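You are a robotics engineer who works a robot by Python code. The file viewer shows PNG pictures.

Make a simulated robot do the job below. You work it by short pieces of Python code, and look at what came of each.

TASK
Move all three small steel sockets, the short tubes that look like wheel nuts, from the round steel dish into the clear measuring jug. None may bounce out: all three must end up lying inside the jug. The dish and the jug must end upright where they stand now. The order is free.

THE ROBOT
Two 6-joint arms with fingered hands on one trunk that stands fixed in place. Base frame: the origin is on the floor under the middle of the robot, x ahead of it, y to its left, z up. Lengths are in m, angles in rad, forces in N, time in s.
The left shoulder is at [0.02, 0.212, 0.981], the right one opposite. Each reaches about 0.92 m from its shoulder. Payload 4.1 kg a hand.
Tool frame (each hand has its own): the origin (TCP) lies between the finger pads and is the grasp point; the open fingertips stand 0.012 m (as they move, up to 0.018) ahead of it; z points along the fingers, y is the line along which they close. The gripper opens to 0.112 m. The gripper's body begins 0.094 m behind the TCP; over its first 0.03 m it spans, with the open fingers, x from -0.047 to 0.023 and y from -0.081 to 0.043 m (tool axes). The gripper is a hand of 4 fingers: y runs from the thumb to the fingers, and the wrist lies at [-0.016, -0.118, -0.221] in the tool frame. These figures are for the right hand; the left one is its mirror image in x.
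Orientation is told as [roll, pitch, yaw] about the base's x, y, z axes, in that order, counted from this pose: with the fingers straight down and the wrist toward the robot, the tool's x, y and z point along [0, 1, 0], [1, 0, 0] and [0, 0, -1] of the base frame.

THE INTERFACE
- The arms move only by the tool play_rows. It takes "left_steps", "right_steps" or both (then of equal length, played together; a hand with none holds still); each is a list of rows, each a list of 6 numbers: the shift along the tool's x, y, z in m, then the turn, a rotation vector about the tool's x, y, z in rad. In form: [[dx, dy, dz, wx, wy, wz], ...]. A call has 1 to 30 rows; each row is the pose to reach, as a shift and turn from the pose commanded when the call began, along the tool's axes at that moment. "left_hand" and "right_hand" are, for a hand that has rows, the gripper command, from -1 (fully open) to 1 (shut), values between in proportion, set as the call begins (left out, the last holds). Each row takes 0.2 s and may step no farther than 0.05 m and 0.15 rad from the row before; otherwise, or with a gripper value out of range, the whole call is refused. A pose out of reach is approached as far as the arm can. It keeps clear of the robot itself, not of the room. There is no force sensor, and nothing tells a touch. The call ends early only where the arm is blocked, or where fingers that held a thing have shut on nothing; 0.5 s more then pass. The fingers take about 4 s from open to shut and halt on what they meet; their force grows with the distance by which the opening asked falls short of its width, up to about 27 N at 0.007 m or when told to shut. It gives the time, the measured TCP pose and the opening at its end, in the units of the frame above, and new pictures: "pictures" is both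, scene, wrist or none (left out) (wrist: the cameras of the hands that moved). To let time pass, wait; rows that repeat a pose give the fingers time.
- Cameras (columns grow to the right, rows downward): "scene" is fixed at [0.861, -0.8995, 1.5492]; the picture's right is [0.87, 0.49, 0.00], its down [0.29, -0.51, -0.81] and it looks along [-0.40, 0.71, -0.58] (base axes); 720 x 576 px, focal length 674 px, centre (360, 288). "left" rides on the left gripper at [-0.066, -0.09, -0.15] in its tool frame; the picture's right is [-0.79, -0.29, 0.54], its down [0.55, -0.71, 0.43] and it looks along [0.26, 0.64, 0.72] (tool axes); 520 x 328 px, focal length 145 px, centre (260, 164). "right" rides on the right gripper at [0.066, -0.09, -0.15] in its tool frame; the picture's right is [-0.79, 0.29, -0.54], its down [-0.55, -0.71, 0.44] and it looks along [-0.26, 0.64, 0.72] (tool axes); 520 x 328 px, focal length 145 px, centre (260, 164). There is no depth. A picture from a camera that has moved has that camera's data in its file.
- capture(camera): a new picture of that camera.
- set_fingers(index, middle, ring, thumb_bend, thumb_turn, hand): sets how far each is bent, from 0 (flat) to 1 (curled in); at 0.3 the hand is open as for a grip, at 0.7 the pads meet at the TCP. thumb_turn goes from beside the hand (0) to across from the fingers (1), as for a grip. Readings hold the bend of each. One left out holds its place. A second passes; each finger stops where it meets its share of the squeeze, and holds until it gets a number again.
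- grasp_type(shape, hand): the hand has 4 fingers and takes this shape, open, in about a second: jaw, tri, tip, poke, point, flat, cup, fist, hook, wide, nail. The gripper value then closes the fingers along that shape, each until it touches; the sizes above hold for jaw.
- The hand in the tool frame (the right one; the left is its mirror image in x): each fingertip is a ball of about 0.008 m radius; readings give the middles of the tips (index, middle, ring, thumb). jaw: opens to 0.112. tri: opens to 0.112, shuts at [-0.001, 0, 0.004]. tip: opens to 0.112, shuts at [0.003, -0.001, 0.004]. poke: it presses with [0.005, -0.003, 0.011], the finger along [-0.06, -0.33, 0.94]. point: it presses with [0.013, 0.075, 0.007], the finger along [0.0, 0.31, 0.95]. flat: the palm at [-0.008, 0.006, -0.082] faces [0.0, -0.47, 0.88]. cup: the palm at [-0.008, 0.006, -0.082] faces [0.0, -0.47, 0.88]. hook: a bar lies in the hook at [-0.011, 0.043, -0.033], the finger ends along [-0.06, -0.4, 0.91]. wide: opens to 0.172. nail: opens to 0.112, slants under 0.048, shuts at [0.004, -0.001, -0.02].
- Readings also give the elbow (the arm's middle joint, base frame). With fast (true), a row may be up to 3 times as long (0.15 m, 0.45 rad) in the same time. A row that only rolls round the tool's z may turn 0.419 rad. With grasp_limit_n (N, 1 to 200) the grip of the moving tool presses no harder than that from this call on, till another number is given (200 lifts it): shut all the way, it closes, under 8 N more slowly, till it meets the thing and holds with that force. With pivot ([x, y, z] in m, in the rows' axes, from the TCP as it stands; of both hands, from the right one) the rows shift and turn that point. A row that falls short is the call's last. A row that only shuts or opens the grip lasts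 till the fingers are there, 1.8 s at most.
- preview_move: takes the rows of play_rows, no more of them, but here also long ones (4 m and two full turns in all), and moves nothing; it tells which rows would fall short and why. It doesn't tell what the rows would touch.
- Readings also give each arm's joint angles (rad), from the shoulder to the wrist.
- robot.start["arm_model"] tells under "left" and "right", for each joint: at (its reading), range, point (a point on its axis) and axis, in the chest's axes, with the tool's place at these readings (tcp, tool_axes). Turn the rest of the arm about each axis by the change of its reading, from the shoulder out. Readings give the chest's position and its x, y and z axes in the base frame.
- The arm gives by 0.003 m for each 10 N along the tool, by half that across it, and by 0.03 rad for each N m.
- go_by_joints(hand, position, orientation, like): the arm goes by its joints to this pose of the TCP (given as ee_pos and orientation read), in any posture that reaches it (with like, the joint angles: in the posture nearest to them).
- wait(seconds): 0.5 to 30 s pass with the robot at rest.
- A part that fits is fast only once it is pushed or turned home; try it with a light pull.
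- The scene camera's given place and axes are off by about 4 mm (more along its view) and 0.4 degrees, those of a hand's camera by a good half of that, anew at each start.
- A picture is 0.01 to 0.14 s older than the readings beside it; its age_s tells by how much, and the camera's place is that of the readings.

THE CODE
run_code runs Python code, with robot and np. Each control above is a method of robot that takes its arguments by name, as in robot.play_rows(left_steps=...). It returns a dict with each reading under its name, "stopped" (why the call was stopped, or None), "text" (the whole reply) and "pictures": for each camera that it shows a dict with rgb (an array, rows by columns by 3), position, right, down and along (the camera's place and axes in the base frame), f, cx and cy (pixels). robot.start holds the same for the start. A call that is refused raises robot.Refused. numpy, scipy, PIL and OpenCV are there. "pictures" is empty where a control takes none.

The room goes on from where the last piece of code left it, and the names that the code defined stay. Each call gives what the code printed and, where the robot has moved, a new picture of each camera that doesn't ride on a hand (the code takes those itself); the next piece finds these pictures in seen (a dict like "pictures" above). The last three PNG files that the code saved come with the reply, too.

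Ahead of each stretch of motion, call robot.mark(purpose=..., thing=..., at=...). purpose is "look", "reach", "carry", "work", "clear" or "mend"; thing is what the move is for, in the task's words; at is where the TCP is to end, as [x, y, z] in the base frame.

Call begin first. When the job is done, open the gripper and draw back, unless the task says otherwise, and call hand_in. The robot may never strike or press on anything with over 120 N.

Request:
begin()

```text
The code runs in /workdir/runs/start0.
clock: 0.0
left_ee_pos: [0.3924, 0.0254, 1.2155]
left_orientation: [-0.003, -0.003, -0.415]
left_width: 0.1117
left_shape: jaw
left_bend: [0.3, 0.3, 0.3, 0.3, 0.97]
left_fingertips: [[-0.0116, 0.0632, 0.0033], [0.0119, 0.0646, 0.0043], [0.0342, 0.0649, -0.0003], [-0.0001, -0.0638, 0.0022]]
left_joint angles: [-0.929, 0.148, 0.0, 1.583, -0.543, 1.131, 0.572]
left_elbow: [0.0752, 0.2666, 1.344]
right_ee_pos: [0.3061, -0.3483, 1.2707]
right_orientation: [0.001, -0.001, -0.413]
right_width: 0.1114
right_shape: jaw
right_bend: [0.3, 0.3, 0.3, 0.3, 0.97]
right_fingertips: [[0.0121, 0.063, 0.004], [-0.0109, 0.0643, 0.0042], [-0.0347, 0.0642, -0.0004], [-0.0002, -0.0638, 0.0016]]
right_joint angles: [-0.654, -0.281, 0.0, 1.602, -0.824, 1.607, 0.833]
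right_elbow: [-0.0351, -0.3788, 1.3133]
chest position: [-0.0002, 0.0012, 0.98]
chest axes: [[1.0, 0.0, 0.0], [0.0, 1.0, 0.0], [0.0, 0.0, 1.0]]
at 0 s; pictures: scene
```

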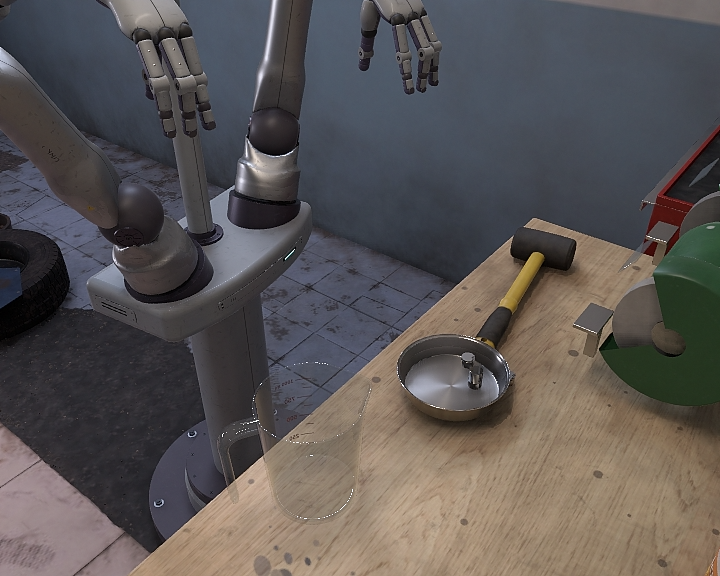

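```python
from PIL import Image
import pprint
print(robot.start.keys())
pprint.pprint(robot.start['arm_model'])
P={}
for c in ['scene','left','right']:
    r=robot.capture(camera=c)
    p=r['pictures'][c]; P[c]=p
    print(c,{k:v for k,v in p.items() if k!='rgb'})
im=Image.fromarray(P['scene']['rgb'])
im.crop((380,310,540,440)).resize((1280,1040),Image.BICUBIC).save('a.png')
Image.fromarray(P['left']['rgb']).resize((1040,656),Image.BICUBIC).save('l.png')
Image.fromarray(P['right']['rgb']).resize((1040,656),Image.BICUBIC).save('r.png')
```

```text
dict_keys(['stopped', 'text', 'clock', 'left_ee_pos', 'left_orientation', 'left_width', 'left_shape', 'left_bend', 'left_fingertips', 'left_joint angles', 'left_elbow', 'right_ee_pos', 'right_orientation', 'right_width', 'right_shape', 'right_bend', 'right_fingertips', 'right_joint angles', 'right_elbow', 'chest position', 'chest axes', 'pictures', 'arm_model'])
{'left': {'at': [-0.92799, 0.14765, 0.0, 1.58319, -0.5435, 1.13115, 0.57264],
          'axis': [[0.0, 0.3429, 0.9394],
                   [0.8004, 0.5631, -0.2056],
                   [0.0, 0.0, 0.0],
                   [0.8004, 0.5631, -0.2056],
                   [-0.5918, 0.7969, -0.1212],
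                   [0.7345, 0.5951, 0.3262],
                   [-0.5524, 0.245, 0.7968]],
          'point': [[0.02, 0.1566, -0.1514],
                    [0.02, 0.2119, 0.0],
                    [0.0299, 0.2374, 0.1083],
                    [0.0744, 0.2681, 0.3657],
                    [0.131, 0.2045, 0.4119],
                    [0.29, 0.0896, 0.4555],
                    [0.3287, 0.0724, 0.3997]],
          'range': [[-2.25147, 2.25147],
                    [-1.46608, 2.05949],
                    [0.0, 0.0],
                    [0.03491, 2.56563],
                    [-2.86234, 2.86234],
                    [-2.00713, 2.00713],
                    [-3.00197, 3.00197]],
          'slides': [False, False, False, False, False, False, False],
          'tcp': [0.392, 0.0262, 0.2345],
          'tool_axes': [[0.4037, 0.9149, -0.0014],
                        [0.9149, -0.4037, 0.0031],
                        [0.0022, -0.0025, -1.0]]},
 'right': {'at': [-0.65467, -0.2817, 0.0, 1.60291, -0.82362, 1.60745, 0.83305],
           'axis': [[0.0, 0.3429, -0.9394],
                    [-0.6089, 0.7452, 0.272],
                    [0.0, 0.0, 0.0],
                    [-0.6089, 0.7452, 0.272],
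                    [0.7687, 0.4695, 0.4343],
                    [-0.27, 0.8538, -0.4451],
                    [0.5513, -0.2419, -0.7985]],
           'point': [[0.02, -0.1566, -0.1514],
                     [0.02, -0.2119, 0.0],
                     [-0.0046, -0.2665, 0.0943],
                     [-0.0344, -0.3772, 0.331],
                     [0.0276, -0.3522, 0.4013],
                     [0.1912, -0.316, 0.512],
                     [0.2298, -0.3329, 0.4562]],
           'range': [[-2.25147, 2.25147],
                     [-1.46608, 2.05949],
                     [0.0, 0.0],
                     [0.03491, 2.56563],
                     [-2.86234, 2.86234],
                     [-2.00713, 2.00713],
                     [-3.00197, 3.00197]],
           'slides': [False, False, False, False, False, False, False],
           'tcp': [0.3062, -0.3484, 0.2907],
           'tool_axes': [[0.4025, 0.9154, 0.0005],
                         [0.9154, -0.4025, 0.0003],
                         [0.0005, 0.0004, -1.0]]}}
scene {'position': array([ 0.861 , -0.8995,  1.5492]), 'right': array([0.869 , 0.4948, 0.    ]), 'down': array([ 0.2888, -0.5072, -0.812 ]), 'along': array([-0.4018,  0.7056, -0.5837]), 'f': 673.7, 'cx': 360.0, 'cy': 288.0, 'age_s': 0.04}
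left {'position': array([0.2843, 0.0027, 1.3656]), 'right': array([-0.5806, -0.6101, -0.5392]), 'down': array([-0.4242,  0.7919, -0.4392]), 'along': array([ 0.695 , -0.0262, -0.7187]), 'f': 144.8, 'cx': 260.0, 'cy': 164.0, 'age_s': 0.042}
right {'position': array([ 0.2512, -0.2499,  1.4217]), 'right': array([-0.056 , -0.8411,  0.5379]), 'down': array([-0.8727, -0.2204, -0.4357]), 'along': array([ 0.4851, -0.4938, -0.7217]), 'f': 144.8, 'cx': 260.0, 'cy': 164.0, 'age_s': 0.026}
at 0 s; pictures: a.png, l.png, r.png
```

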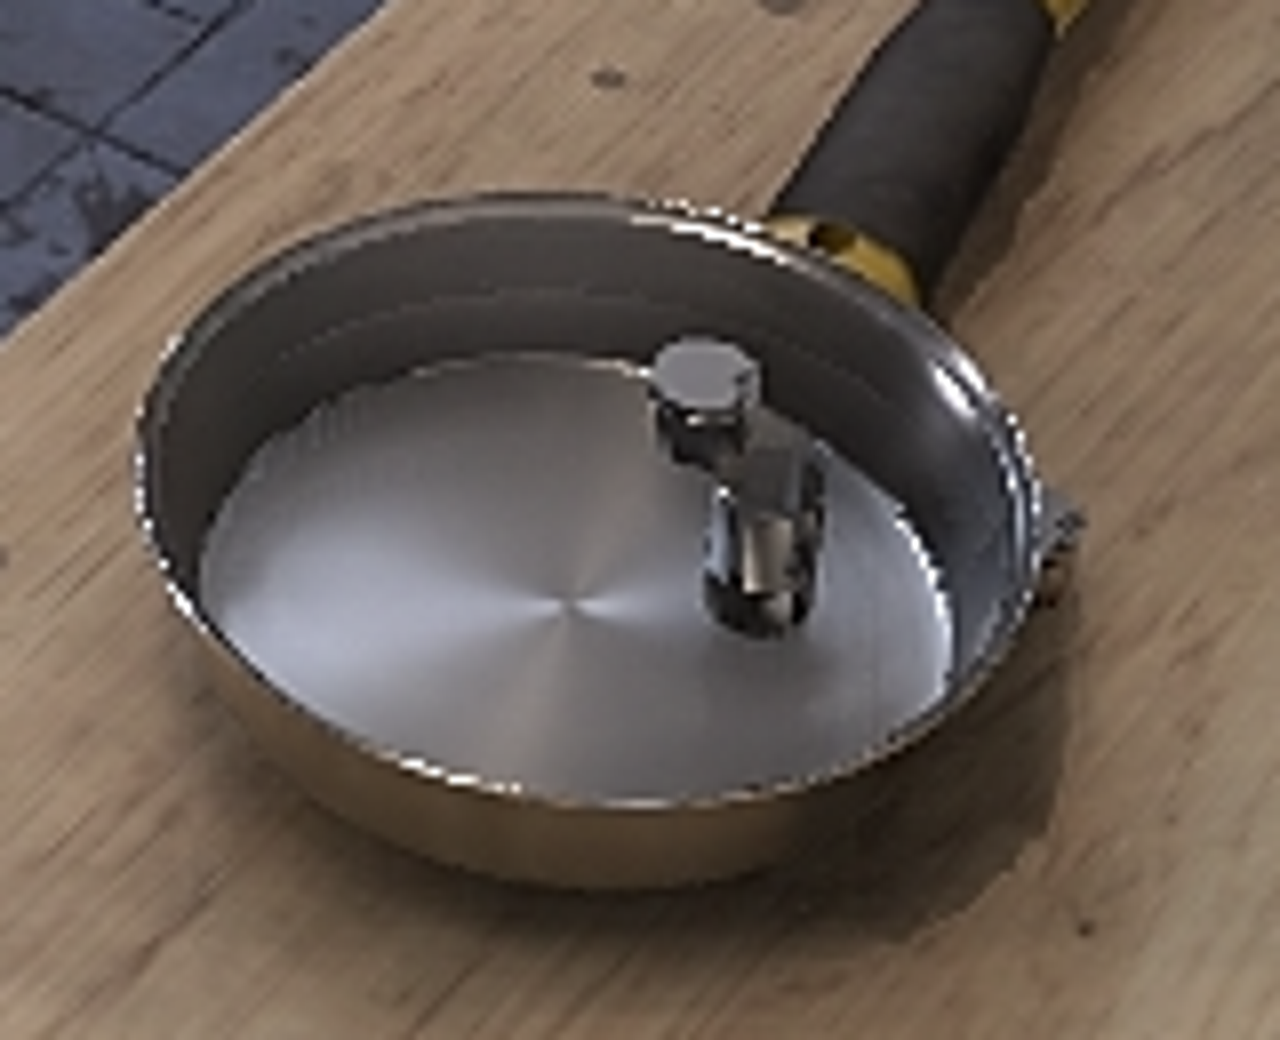

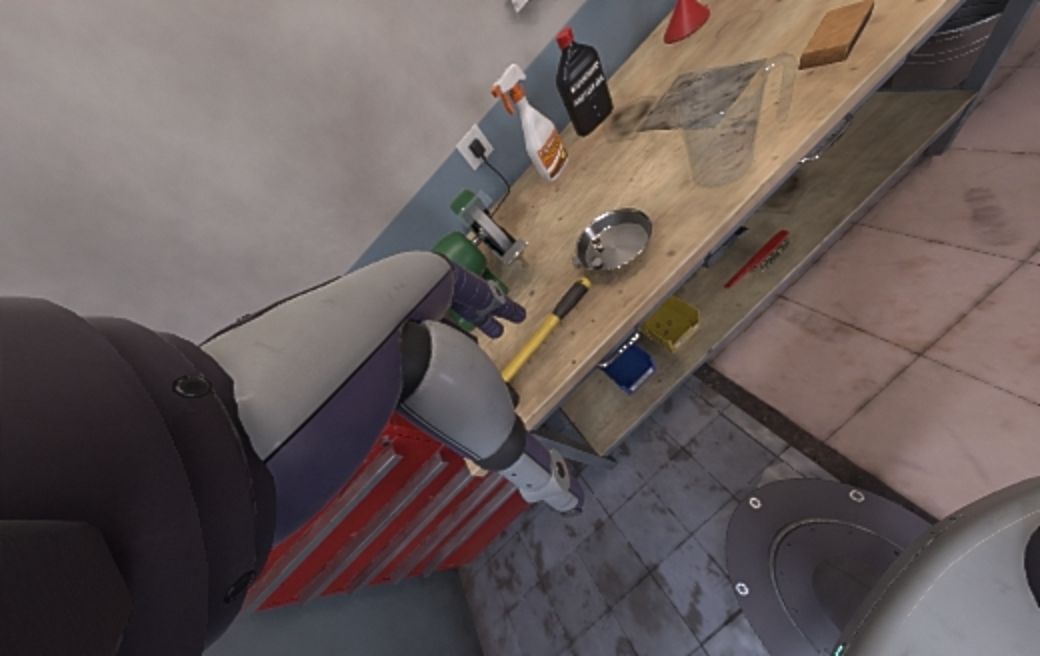

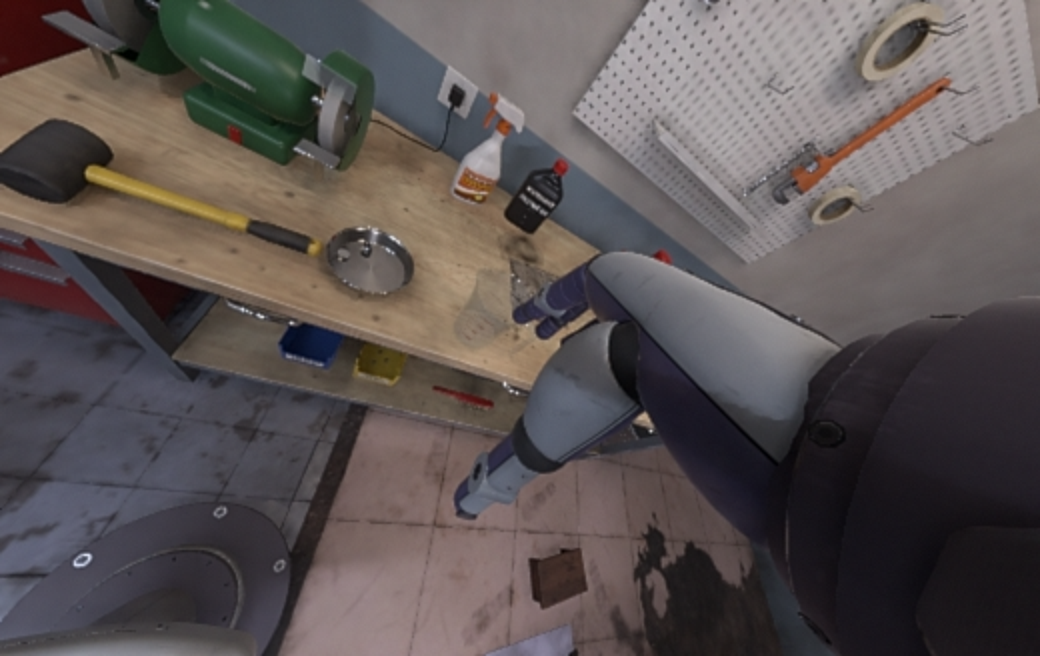

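```python
def ray(p,u,v):
    d=p['along']+p['right']*(u-p['cx'])/p['f']+p['down']*(v-p['cy'])/p['f']
    return np.array(p['position']),d/np.linalg.norm(d)
def proj(p,X):
    d=np.array(X)-p['position']
    z=d@p['along']
    return np.stack([p['cx']+p['f']*(d@p['right'])/z,p['cy']+p['f']*(d@p['down'])/z],-1)
def tri(*rs):
    A=np.zeros((3,3));b=np.zeros(3)
    for o,d in rs:
        M=np.eye(3)-np.outer(d,d);A+=M;b+=M@o
    X=np.linalg.solve(A,b)
    return X,[float(np.linalg.norm(np.cross(X-o,d))) for o,d in rs]
def onz(p,u,v,z):
    o,d=ray(p,u,v);return o+d*(z-o[2])/d[2]
def avgcap(c,n=6):
    a=[]
    for i in range(n):
        p=robot.capture(camera=c)['pictures'][c];a.append(p['rgb'].astype(float))
    p=dict(p);p['rgb']=np.clip(np.mean(a,0),0,255).astype(np.uint8);return p
def zoom(p,box,s,name,gamma=1.0):
    a=(255*(p['rgb']/255.)**gamma).astype(np.uint8)
    Image.fromarray(a).crop(box).resize(((box[2]-box[0])*s,(box[3]-box[1])*s),Image.LANCZOS).save(name)
for c in P: P[c]=avgcap(c)
P0=dict(P)
zoom(P['left'],(275,90,345,150),16,'l.png')
zoom(P['right'],(150,100,220,160),16,'r.png')
zoom(P['scene'],(440,335,530,410),14,'a.png',0.7)
print(robot.capture(camera='scene')['text'])
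```

```text
taken
at 0 s; pictures: l.png, r.png, a.png
```

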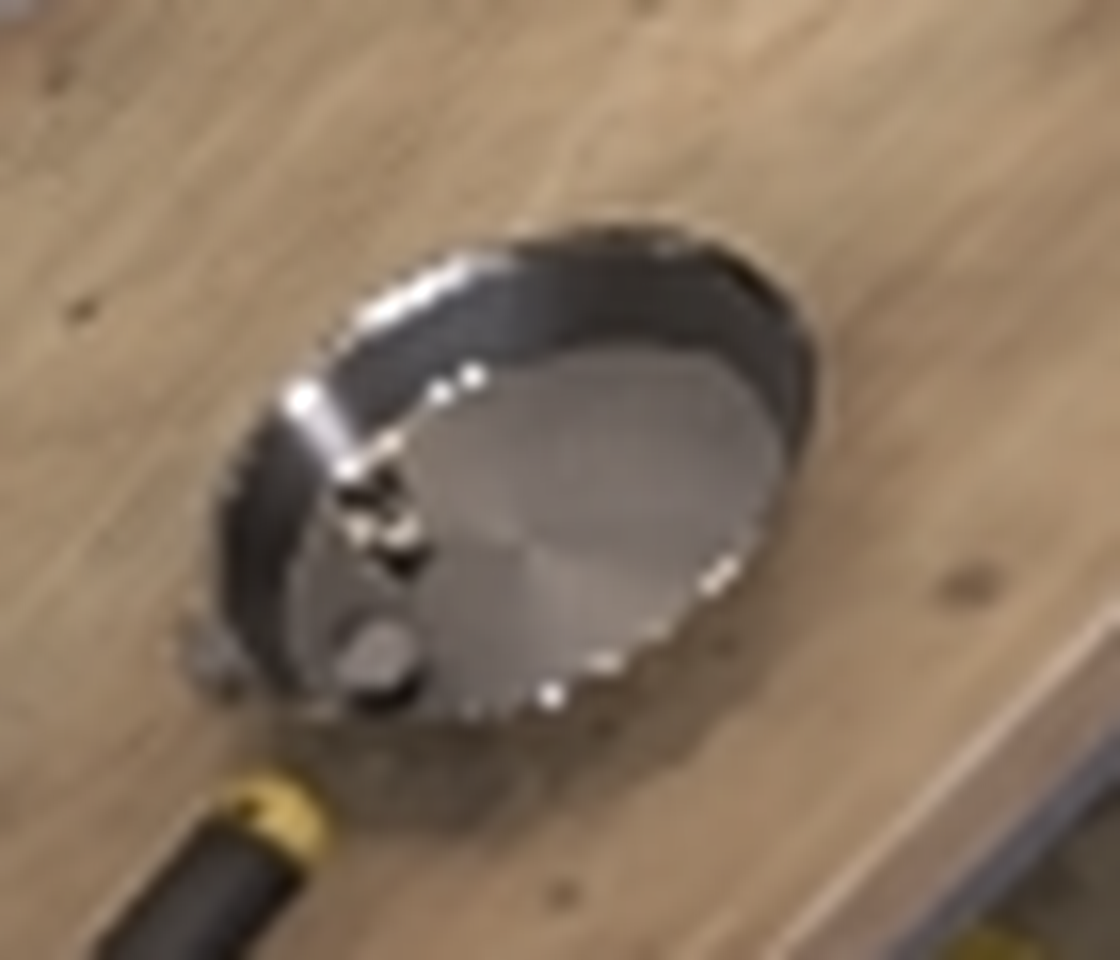

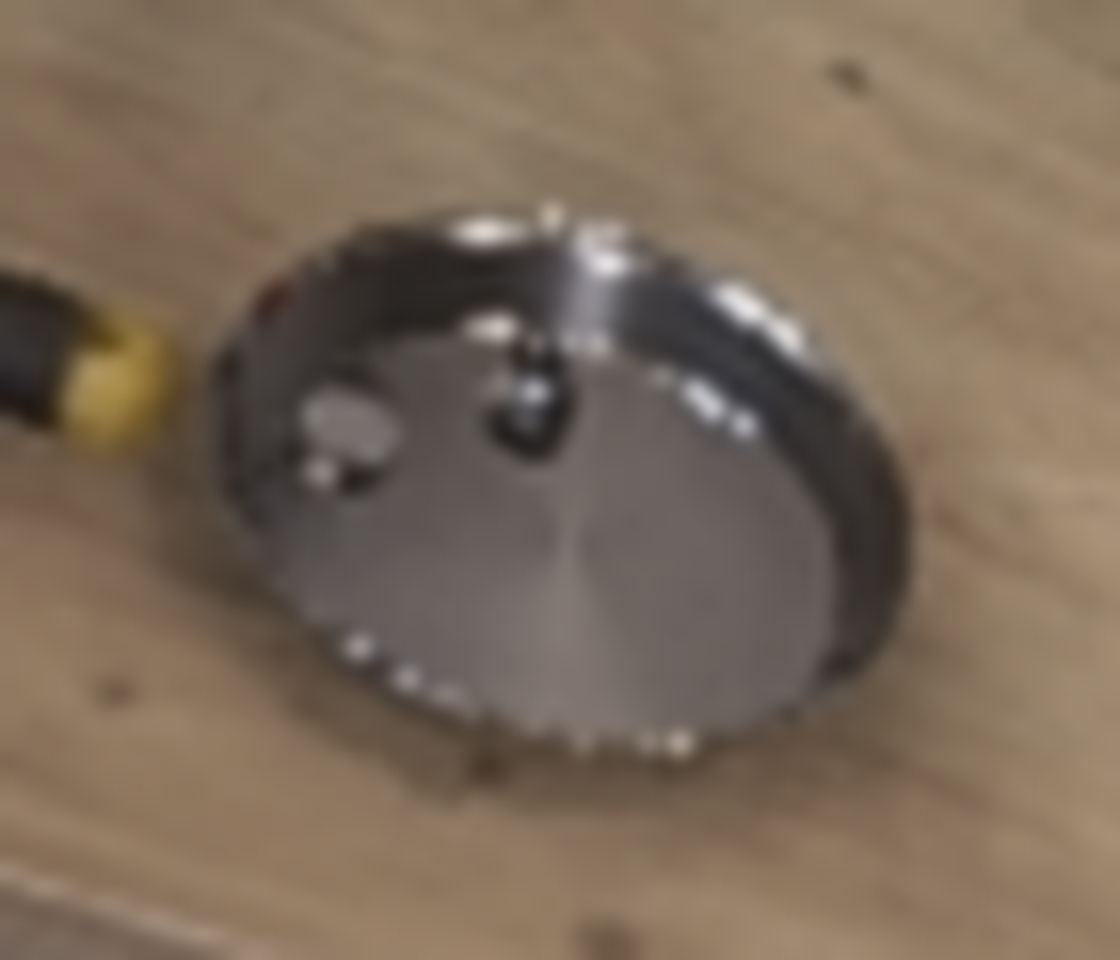

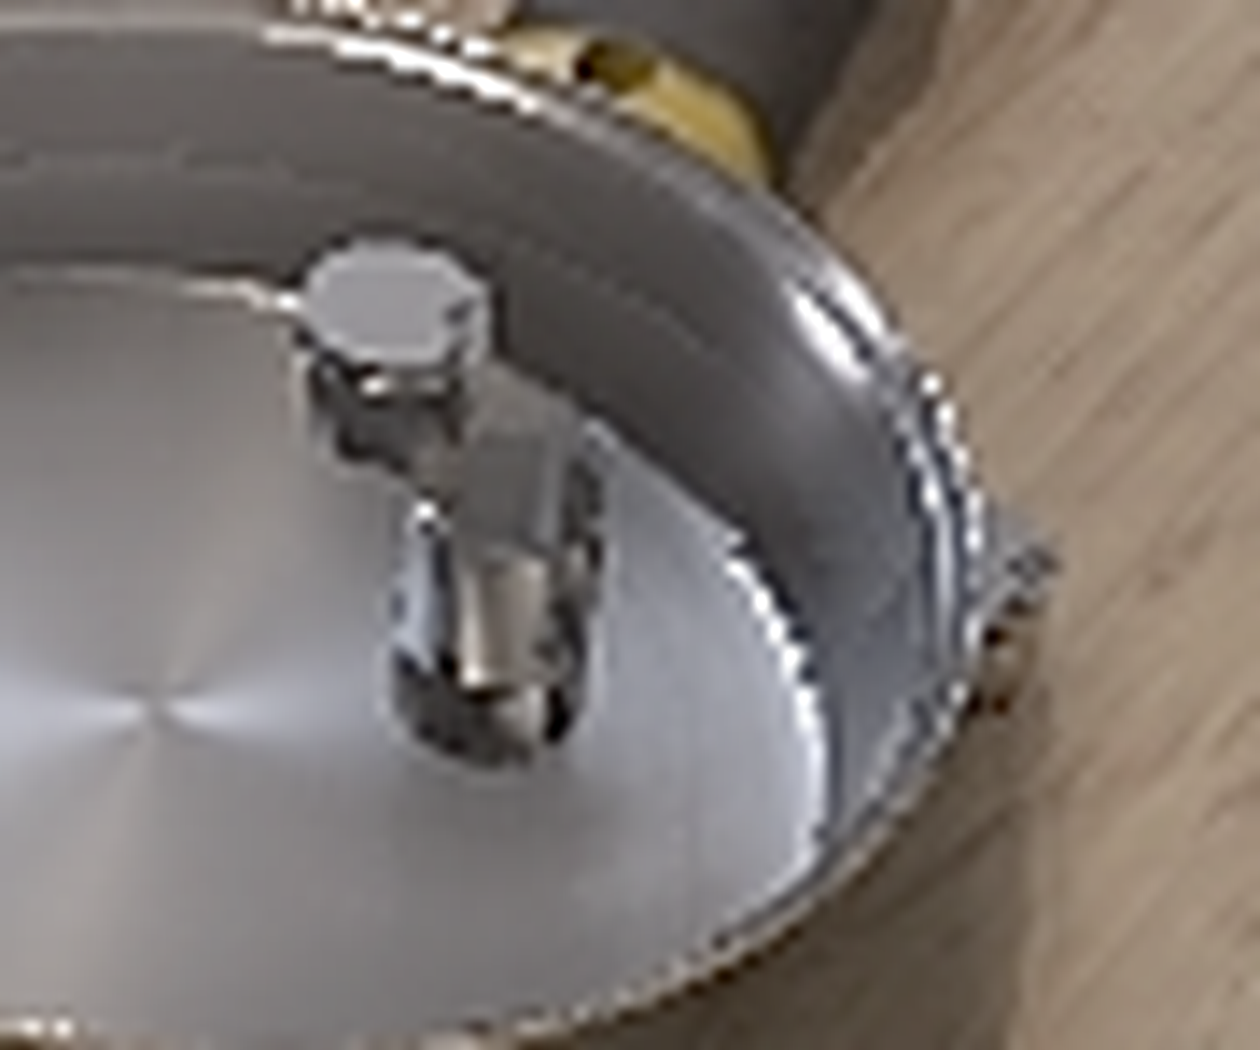

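```python
S,L,R=P0['scene'],P0['left'],P0['right']
def zz(box,s,x,y): return (box[0]+x/s,box[1]+y/s)
bs,bl,br=(440,335),(275,90),(150,100)
def T(s,l,r):
    rs=[]
    if s: rs.append(ray(S,*zz(bs,14,*s)))
    if l: rs.append(ray(L,*zz(bl,16,*l)))
    if r: rs.append(ray(R,*zz(br,16,*r)))
    X,e=tri(*rs);return np.round(X,4),np.round(e,4)
print('dish c',T((155,712),(528,550),(572,540)))
print('upright top',T((392,305),(378,655),(350,422)))
print('lying',T((500,600),(385,520),(530,395)))
print('outside',T((975,560),(212,650),None))
print('hole in handle',T((615,68),(250,808),(110,335)))
zoom(S,(200,340,400,540),6,'a.png')
zoom(L,(320,15,410,105),12,'l.png')
zoom(R,(215,115,305,185),12,'r.png')
```

```text
dish c (array([ 0.6431, -0.2595,  0.9104]), array([0.0042, 0.0036, 0.0007]))
upright top (array([ 0.6459, -0.2108,  0.9271]), array([0.0043, 0.0042, 0.0009]))
lying (array([ 0.6706, -0.2448,  0.9271]), array([0.0043, 0.0043, 0.0021]))
outside (array([ 0.705 , -0.2036,  0.9137]), array([0.0037, 0.0037]))
hole in handle (array([ 0.651 , -0.1631,  0.9247]), array([0.0041, 0.004 , 0.0002]))
at 0 s; pictures: a.png, l.png, r.png
```

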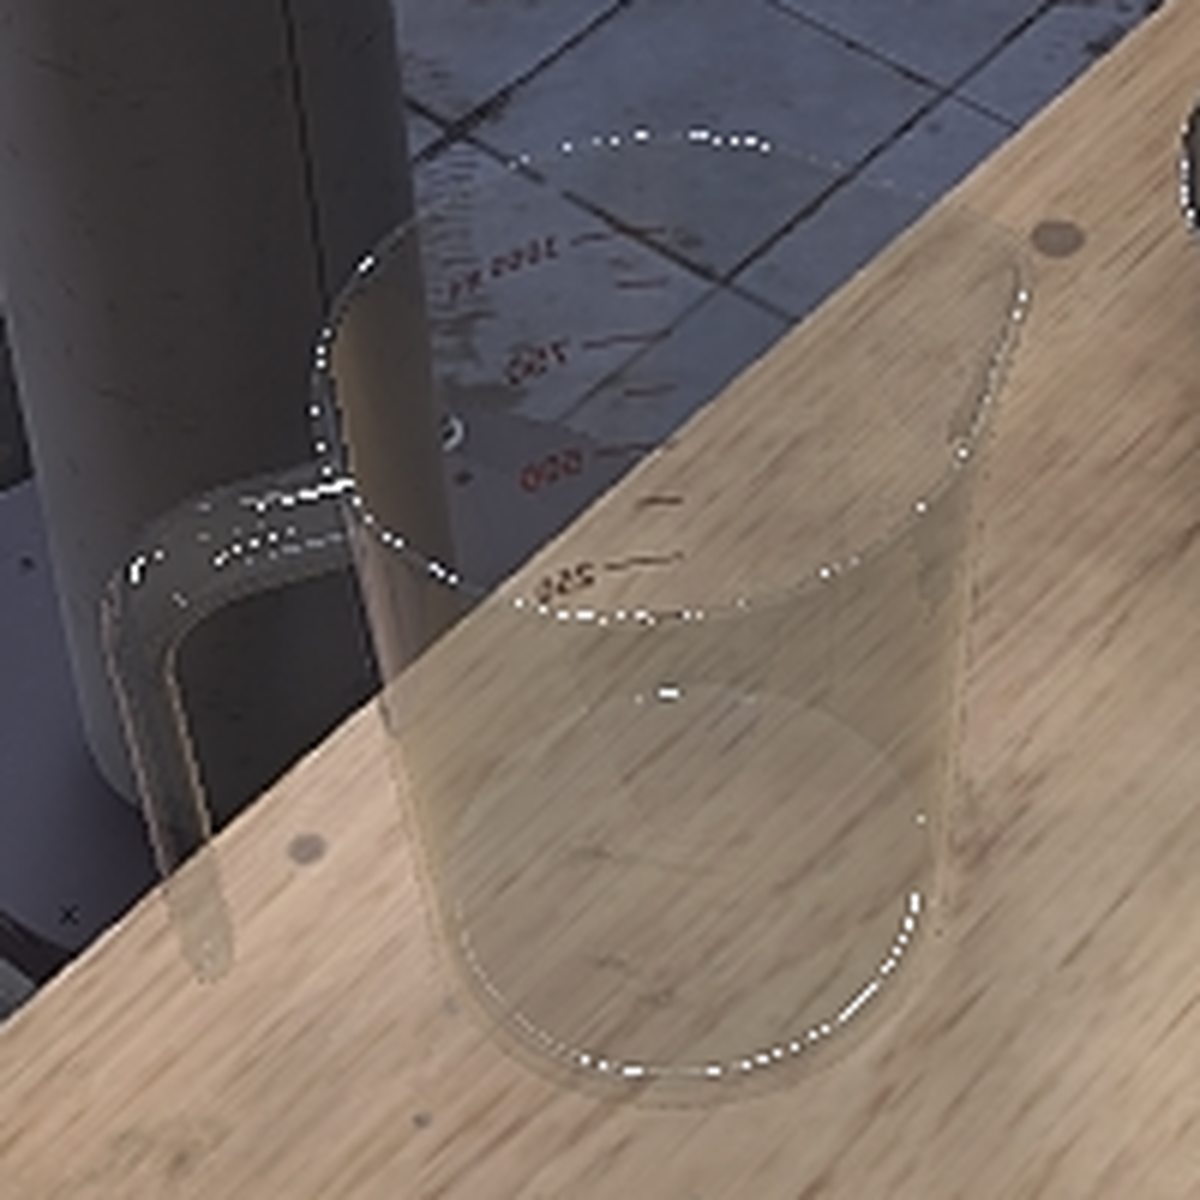

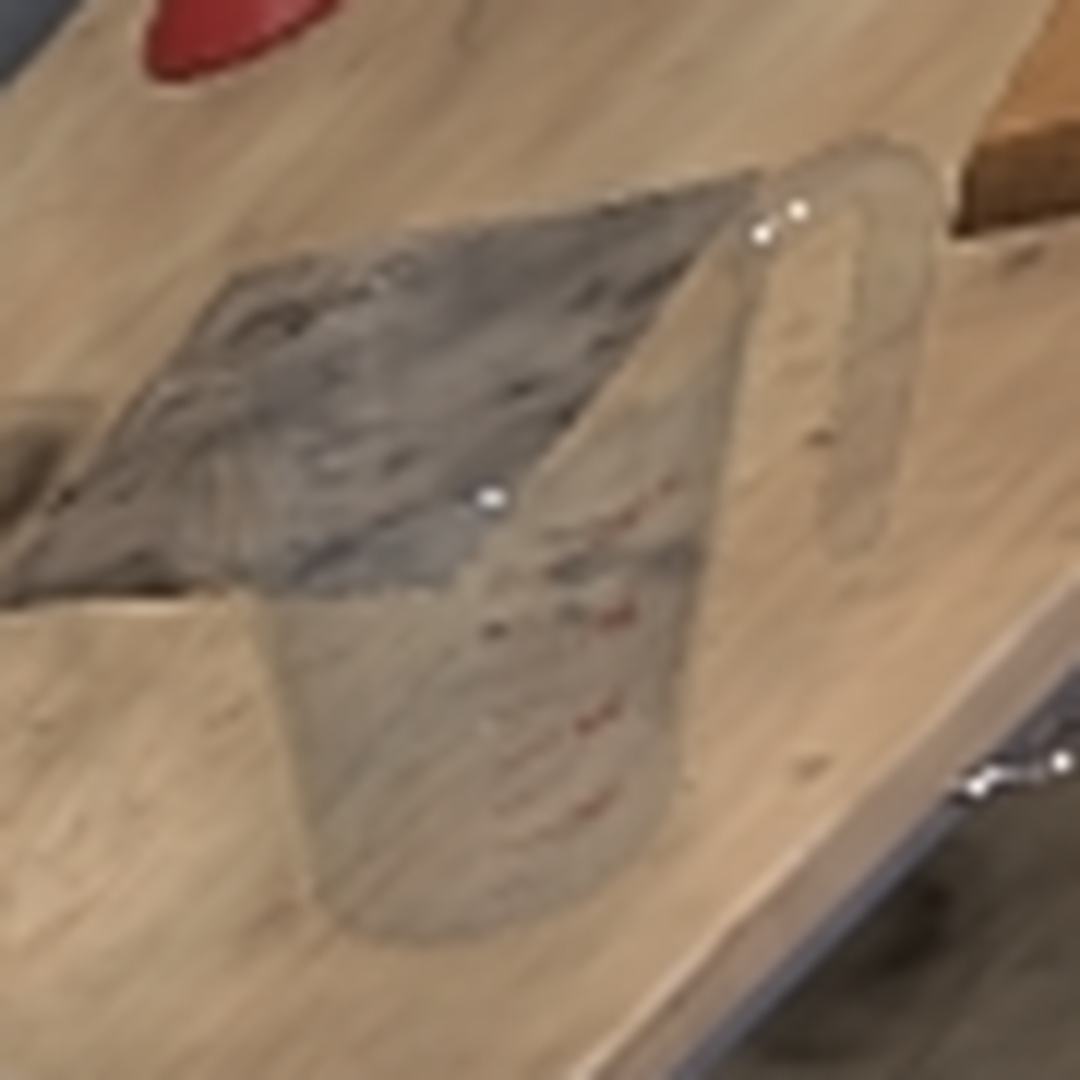

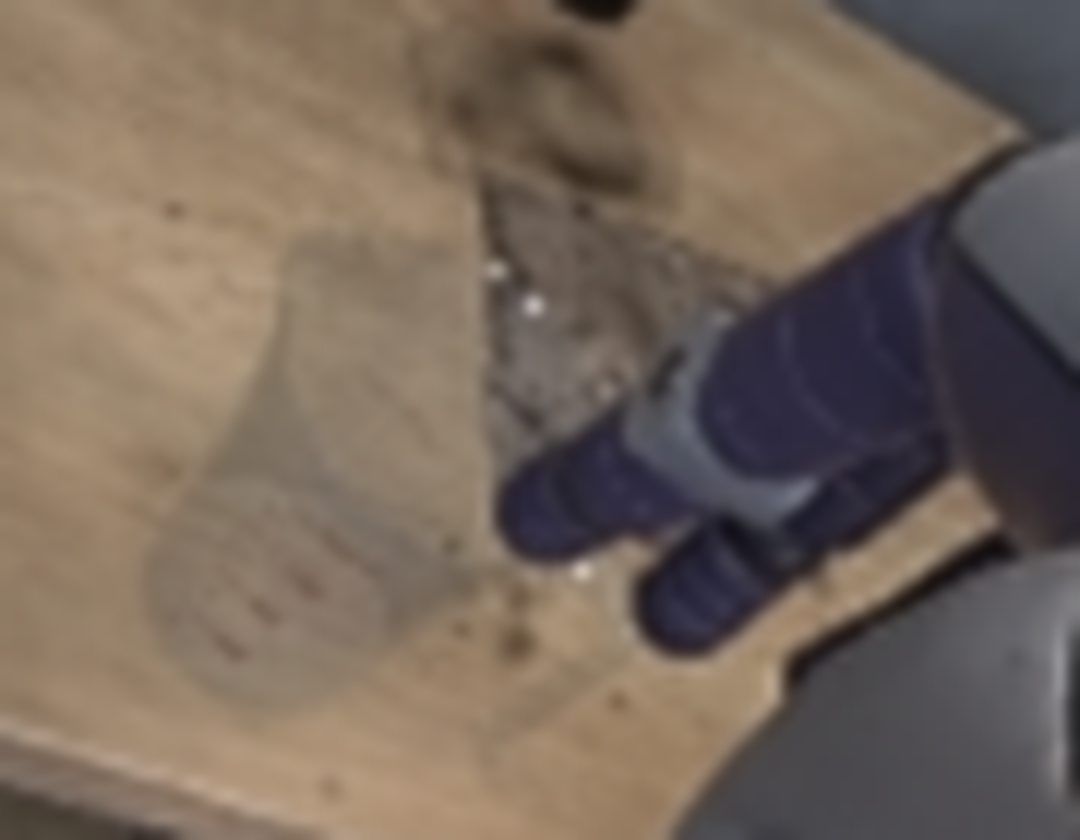

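```python
import cv2
def topdown(p,z,x0=0.45,x1=1.0,y0=-0.75,y1=0.25,res=0.001):
    ys=np.arange(y1,y0,-res);xs=np.arange(x1,x0,-res)
    Y,X=np.meshgrid(ys,xs)
    uv=proj(p,np.stack([X,Y,np.full_like(X,z)],-1))
    return cv2.remap(p['rgb'],(uv[...,0]-0.5).astype(np.float32),(uv[...,1]-0.5).astype(np.float32),cv2.INTER_CUBIC)
for n,p in zip('alr',(S,L,R)):
    Image.fromarray(topdown(p,0.90,res=0.0008)).save(n+'.png')
# knot near the dish
print(tri(ray(S,200+1057/6,340+238/6),ray(L,*zz(bl,16,968,585)),ray(R,*zz(br,16,605,945))))
print(tri(ray(S,380+607/8,310+78/8),ray(L,*zz(bl,16,562,890)),ray(R,*zz(br,16,115,690))))
print(tri(ray(S,380+1087/8,310+928/8),ray(L,*zz(bl,16,82,310)),ray(R,*zz(br,16,848,73))))
```

```text
(array([ 0.54371896, -0.28739812,  0.89818665]), [0.00482407296844665, 0.004917356481092275, 0.001778811428239245])
(array([ 0.58039355, -0.17131075,  0.92150916]), [0.02761310307461315, 0.009171437652106838, 0.018815204028171186])
(array([ 0.77164749, -0.29036179,  0.95008763]), [0.03803185229594759, 0.03185615646617922, 0.013908982010533687])
at 0 s; pictures: a.png, l.png, r.png
```

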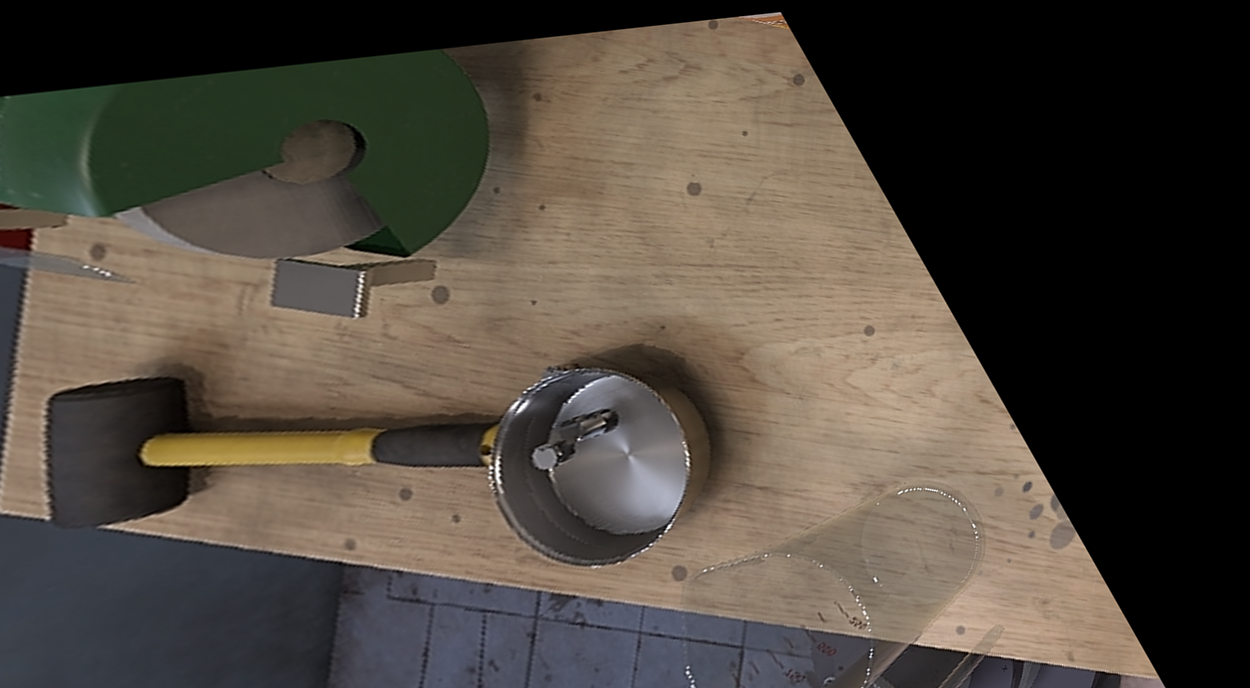

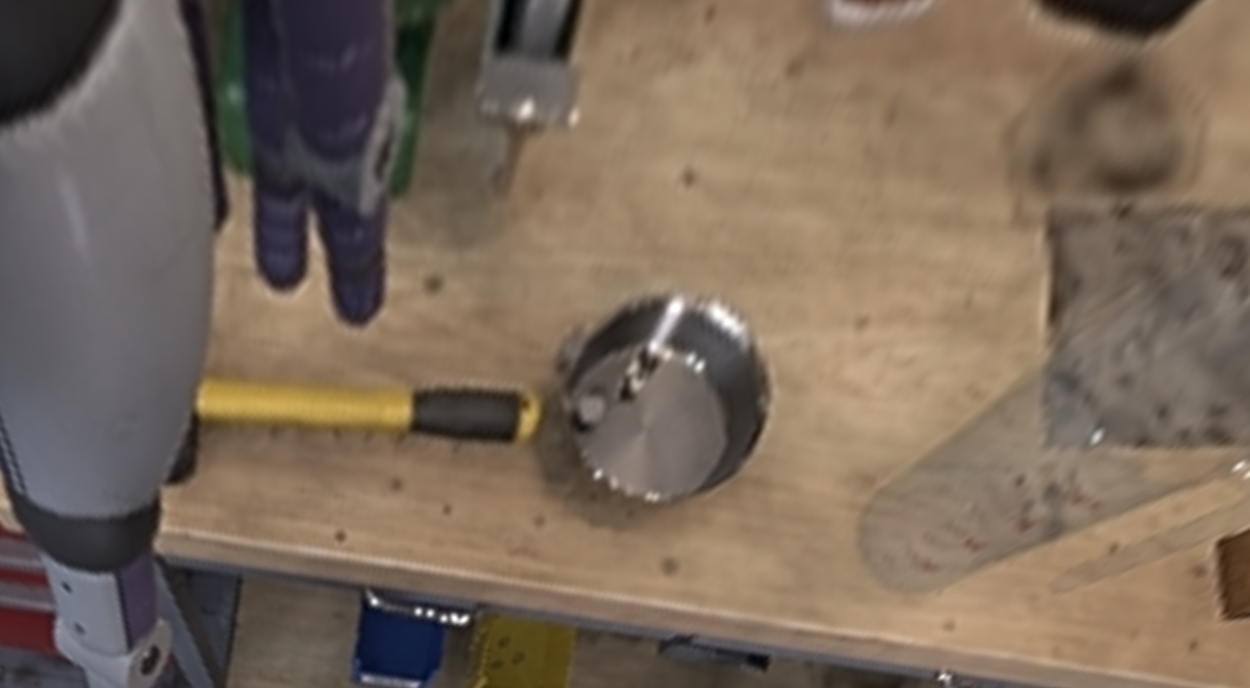

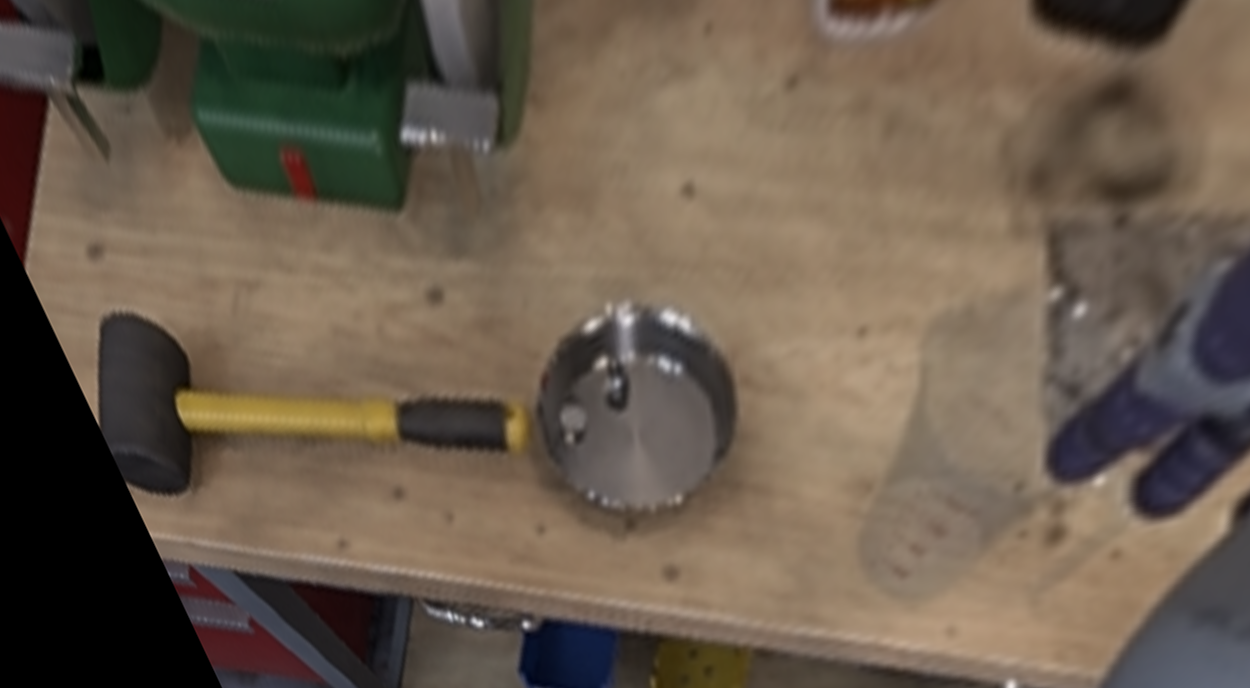

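```python
from scipy.optimize import least_squares
from scipy.spatial.transform import Rotation as Rot
from PIL import ImageDraw
def fitc(p,pts,z):
    X=np.array([onz(p,u,v,z) for u,v in pts])[:,:2]
    f=lambda q:np.linalg.norm(X-q[:2],axis=1)-q[2]
    r=least_squares(f,[*X.mean(0),0.05]);return np.round(r.x,4),round(float(np.std(r.fun)),4)
rim=[zz((380,310),8,*q) for q in [(137,470),(175,355),(330,238),(560,190),(720,208),(920,310),(1025,440),(1040,520),(960,690),(800,785),(620,808),(420,772),(250,680),(170,590)]]
flo=[zz((380,310),8,*q) for q in [(200,590),(260,450),(400,372),(520,355),(640,370),(830,445),(905,515),(948,620),(945,690)]]
for z in (0.93,0.94,0.945,0.95): print('rim',z,fitc(S,rim,z))
for z in (0.90,0.905,0.91): print('floor',z,fitc(S,flo,z))
jb=[zz((200,340),6,*q) for q in [(668,692),(585,710),(460,905),(490,985),(585,1058),(635,1071),(715,1071),(825,1032),(880,980),(915,900),(921,820)]]
jr=[zz((200,340),6,*q) for q in [(365,263),(322,350),(315,410),(327,470),(385,535),(450,578),(520,603),(585,615),(690,614),(825,573),(921,507),(515,163),(565,148),(642,135),(700,135)]]
print('jug bottom',fitc(S,jb,0.904))
for z in (1.03,1.04,1.05,1.06): print('jug rim',z,fitc(S,jr,z))
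B0=np.array([[0,1,0],[1,0,0],[0,0,-1.]]).T
def Rm(o): return Rot.from_euler('xyz',o).as_matrix()@B0
def tips(r,h='right'): return np.array(r[h+'_ee_pos'])+np.array(r[h+'_fingertips'])@Rm(r[h+'_orientation']).T
def over(p,box,s,name,balls=(),circles=(),gamma=0.8):
    a=(255*(p['rgb']/255.)**gamma).astype(np.uint8)
    im=Image.fromarray(a).crop(box).resize(((box[2]-box[0])*s,(box[3]-box[1])*s),Image.LANCZOS)
    d=ImageDraw.Draw(im)
    for X,rad in balls:
        u=(proj(p,X)-box[:2])*s;rr=rad*p['f']/((X-p['position'])@p['along'])*s
        d.ellipse([u[0]-rr,u[1]-rr,u[0]+rr,u[1]+rr],outline=(255,0,0))
    for X,rad in circles:
        t=np.linspace(0,2*np.pi,60);Q=np.array(X)+rad*np.stack([np.cos(t),np.sin(t),0*t],-1)
        d.line([tuple(u) for u in (proj(p,Q)-box[:2])*s],fill=(0,255,0))
    im.save(name)
st=robot.start
over(S,(120,30,240,150),8,'a.png',[(t,0.008) for t in tips(st)])
over(S,(340,0,460,120),8,'l.png',[(t,0.008) for t in tips(st,'left')])
over(R,(200,110,360,280),6,'r.png',[(t,0.008) for t in tips(st)])
```

```text
rim 0.93 (array([ 0.6375, -0.2526,  0.0757]), 0.0011)
rim 0.94 (array([ 0.6411, -0.2631,  0.0745]), 0.001)
rim 0.945 (array([ 0.6429, -0.2683,  0.0739]), 0.001)
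rim 0.95 (array([ 0.6447, -0.2735,  0.0732]), 0.001)
floor 0.9 (array([ 0.637 , -0.2518,  0.0641]), 0.0004)
floor 0.905 (array([ 0.6387, -0.2568,  0.0636]), 0.0004)
floor 0.91 (array([ 0.6404, -0.2618,  0.0631]), 0.0004)
jug bottom (array([ 0.5663, -0.4877,  0.0453]), 0.0006)
jug rim 1.03 (array([ 0.5575, -0.478 ,  0.0597]), 0.0003)
jug rim 1.04 (array([ 0.5634, -0.4861,  0.0586]), 0.0003)
jug rim 1.05 (array([ 0.5692, -0.4942,  0.0574]), 0.0003)
jug rim 1.06 (array([ 0.5751, -0.5023,  0.0563]), 0.0003)
at 0 s; pictures: a.png, l.png, r.png
```

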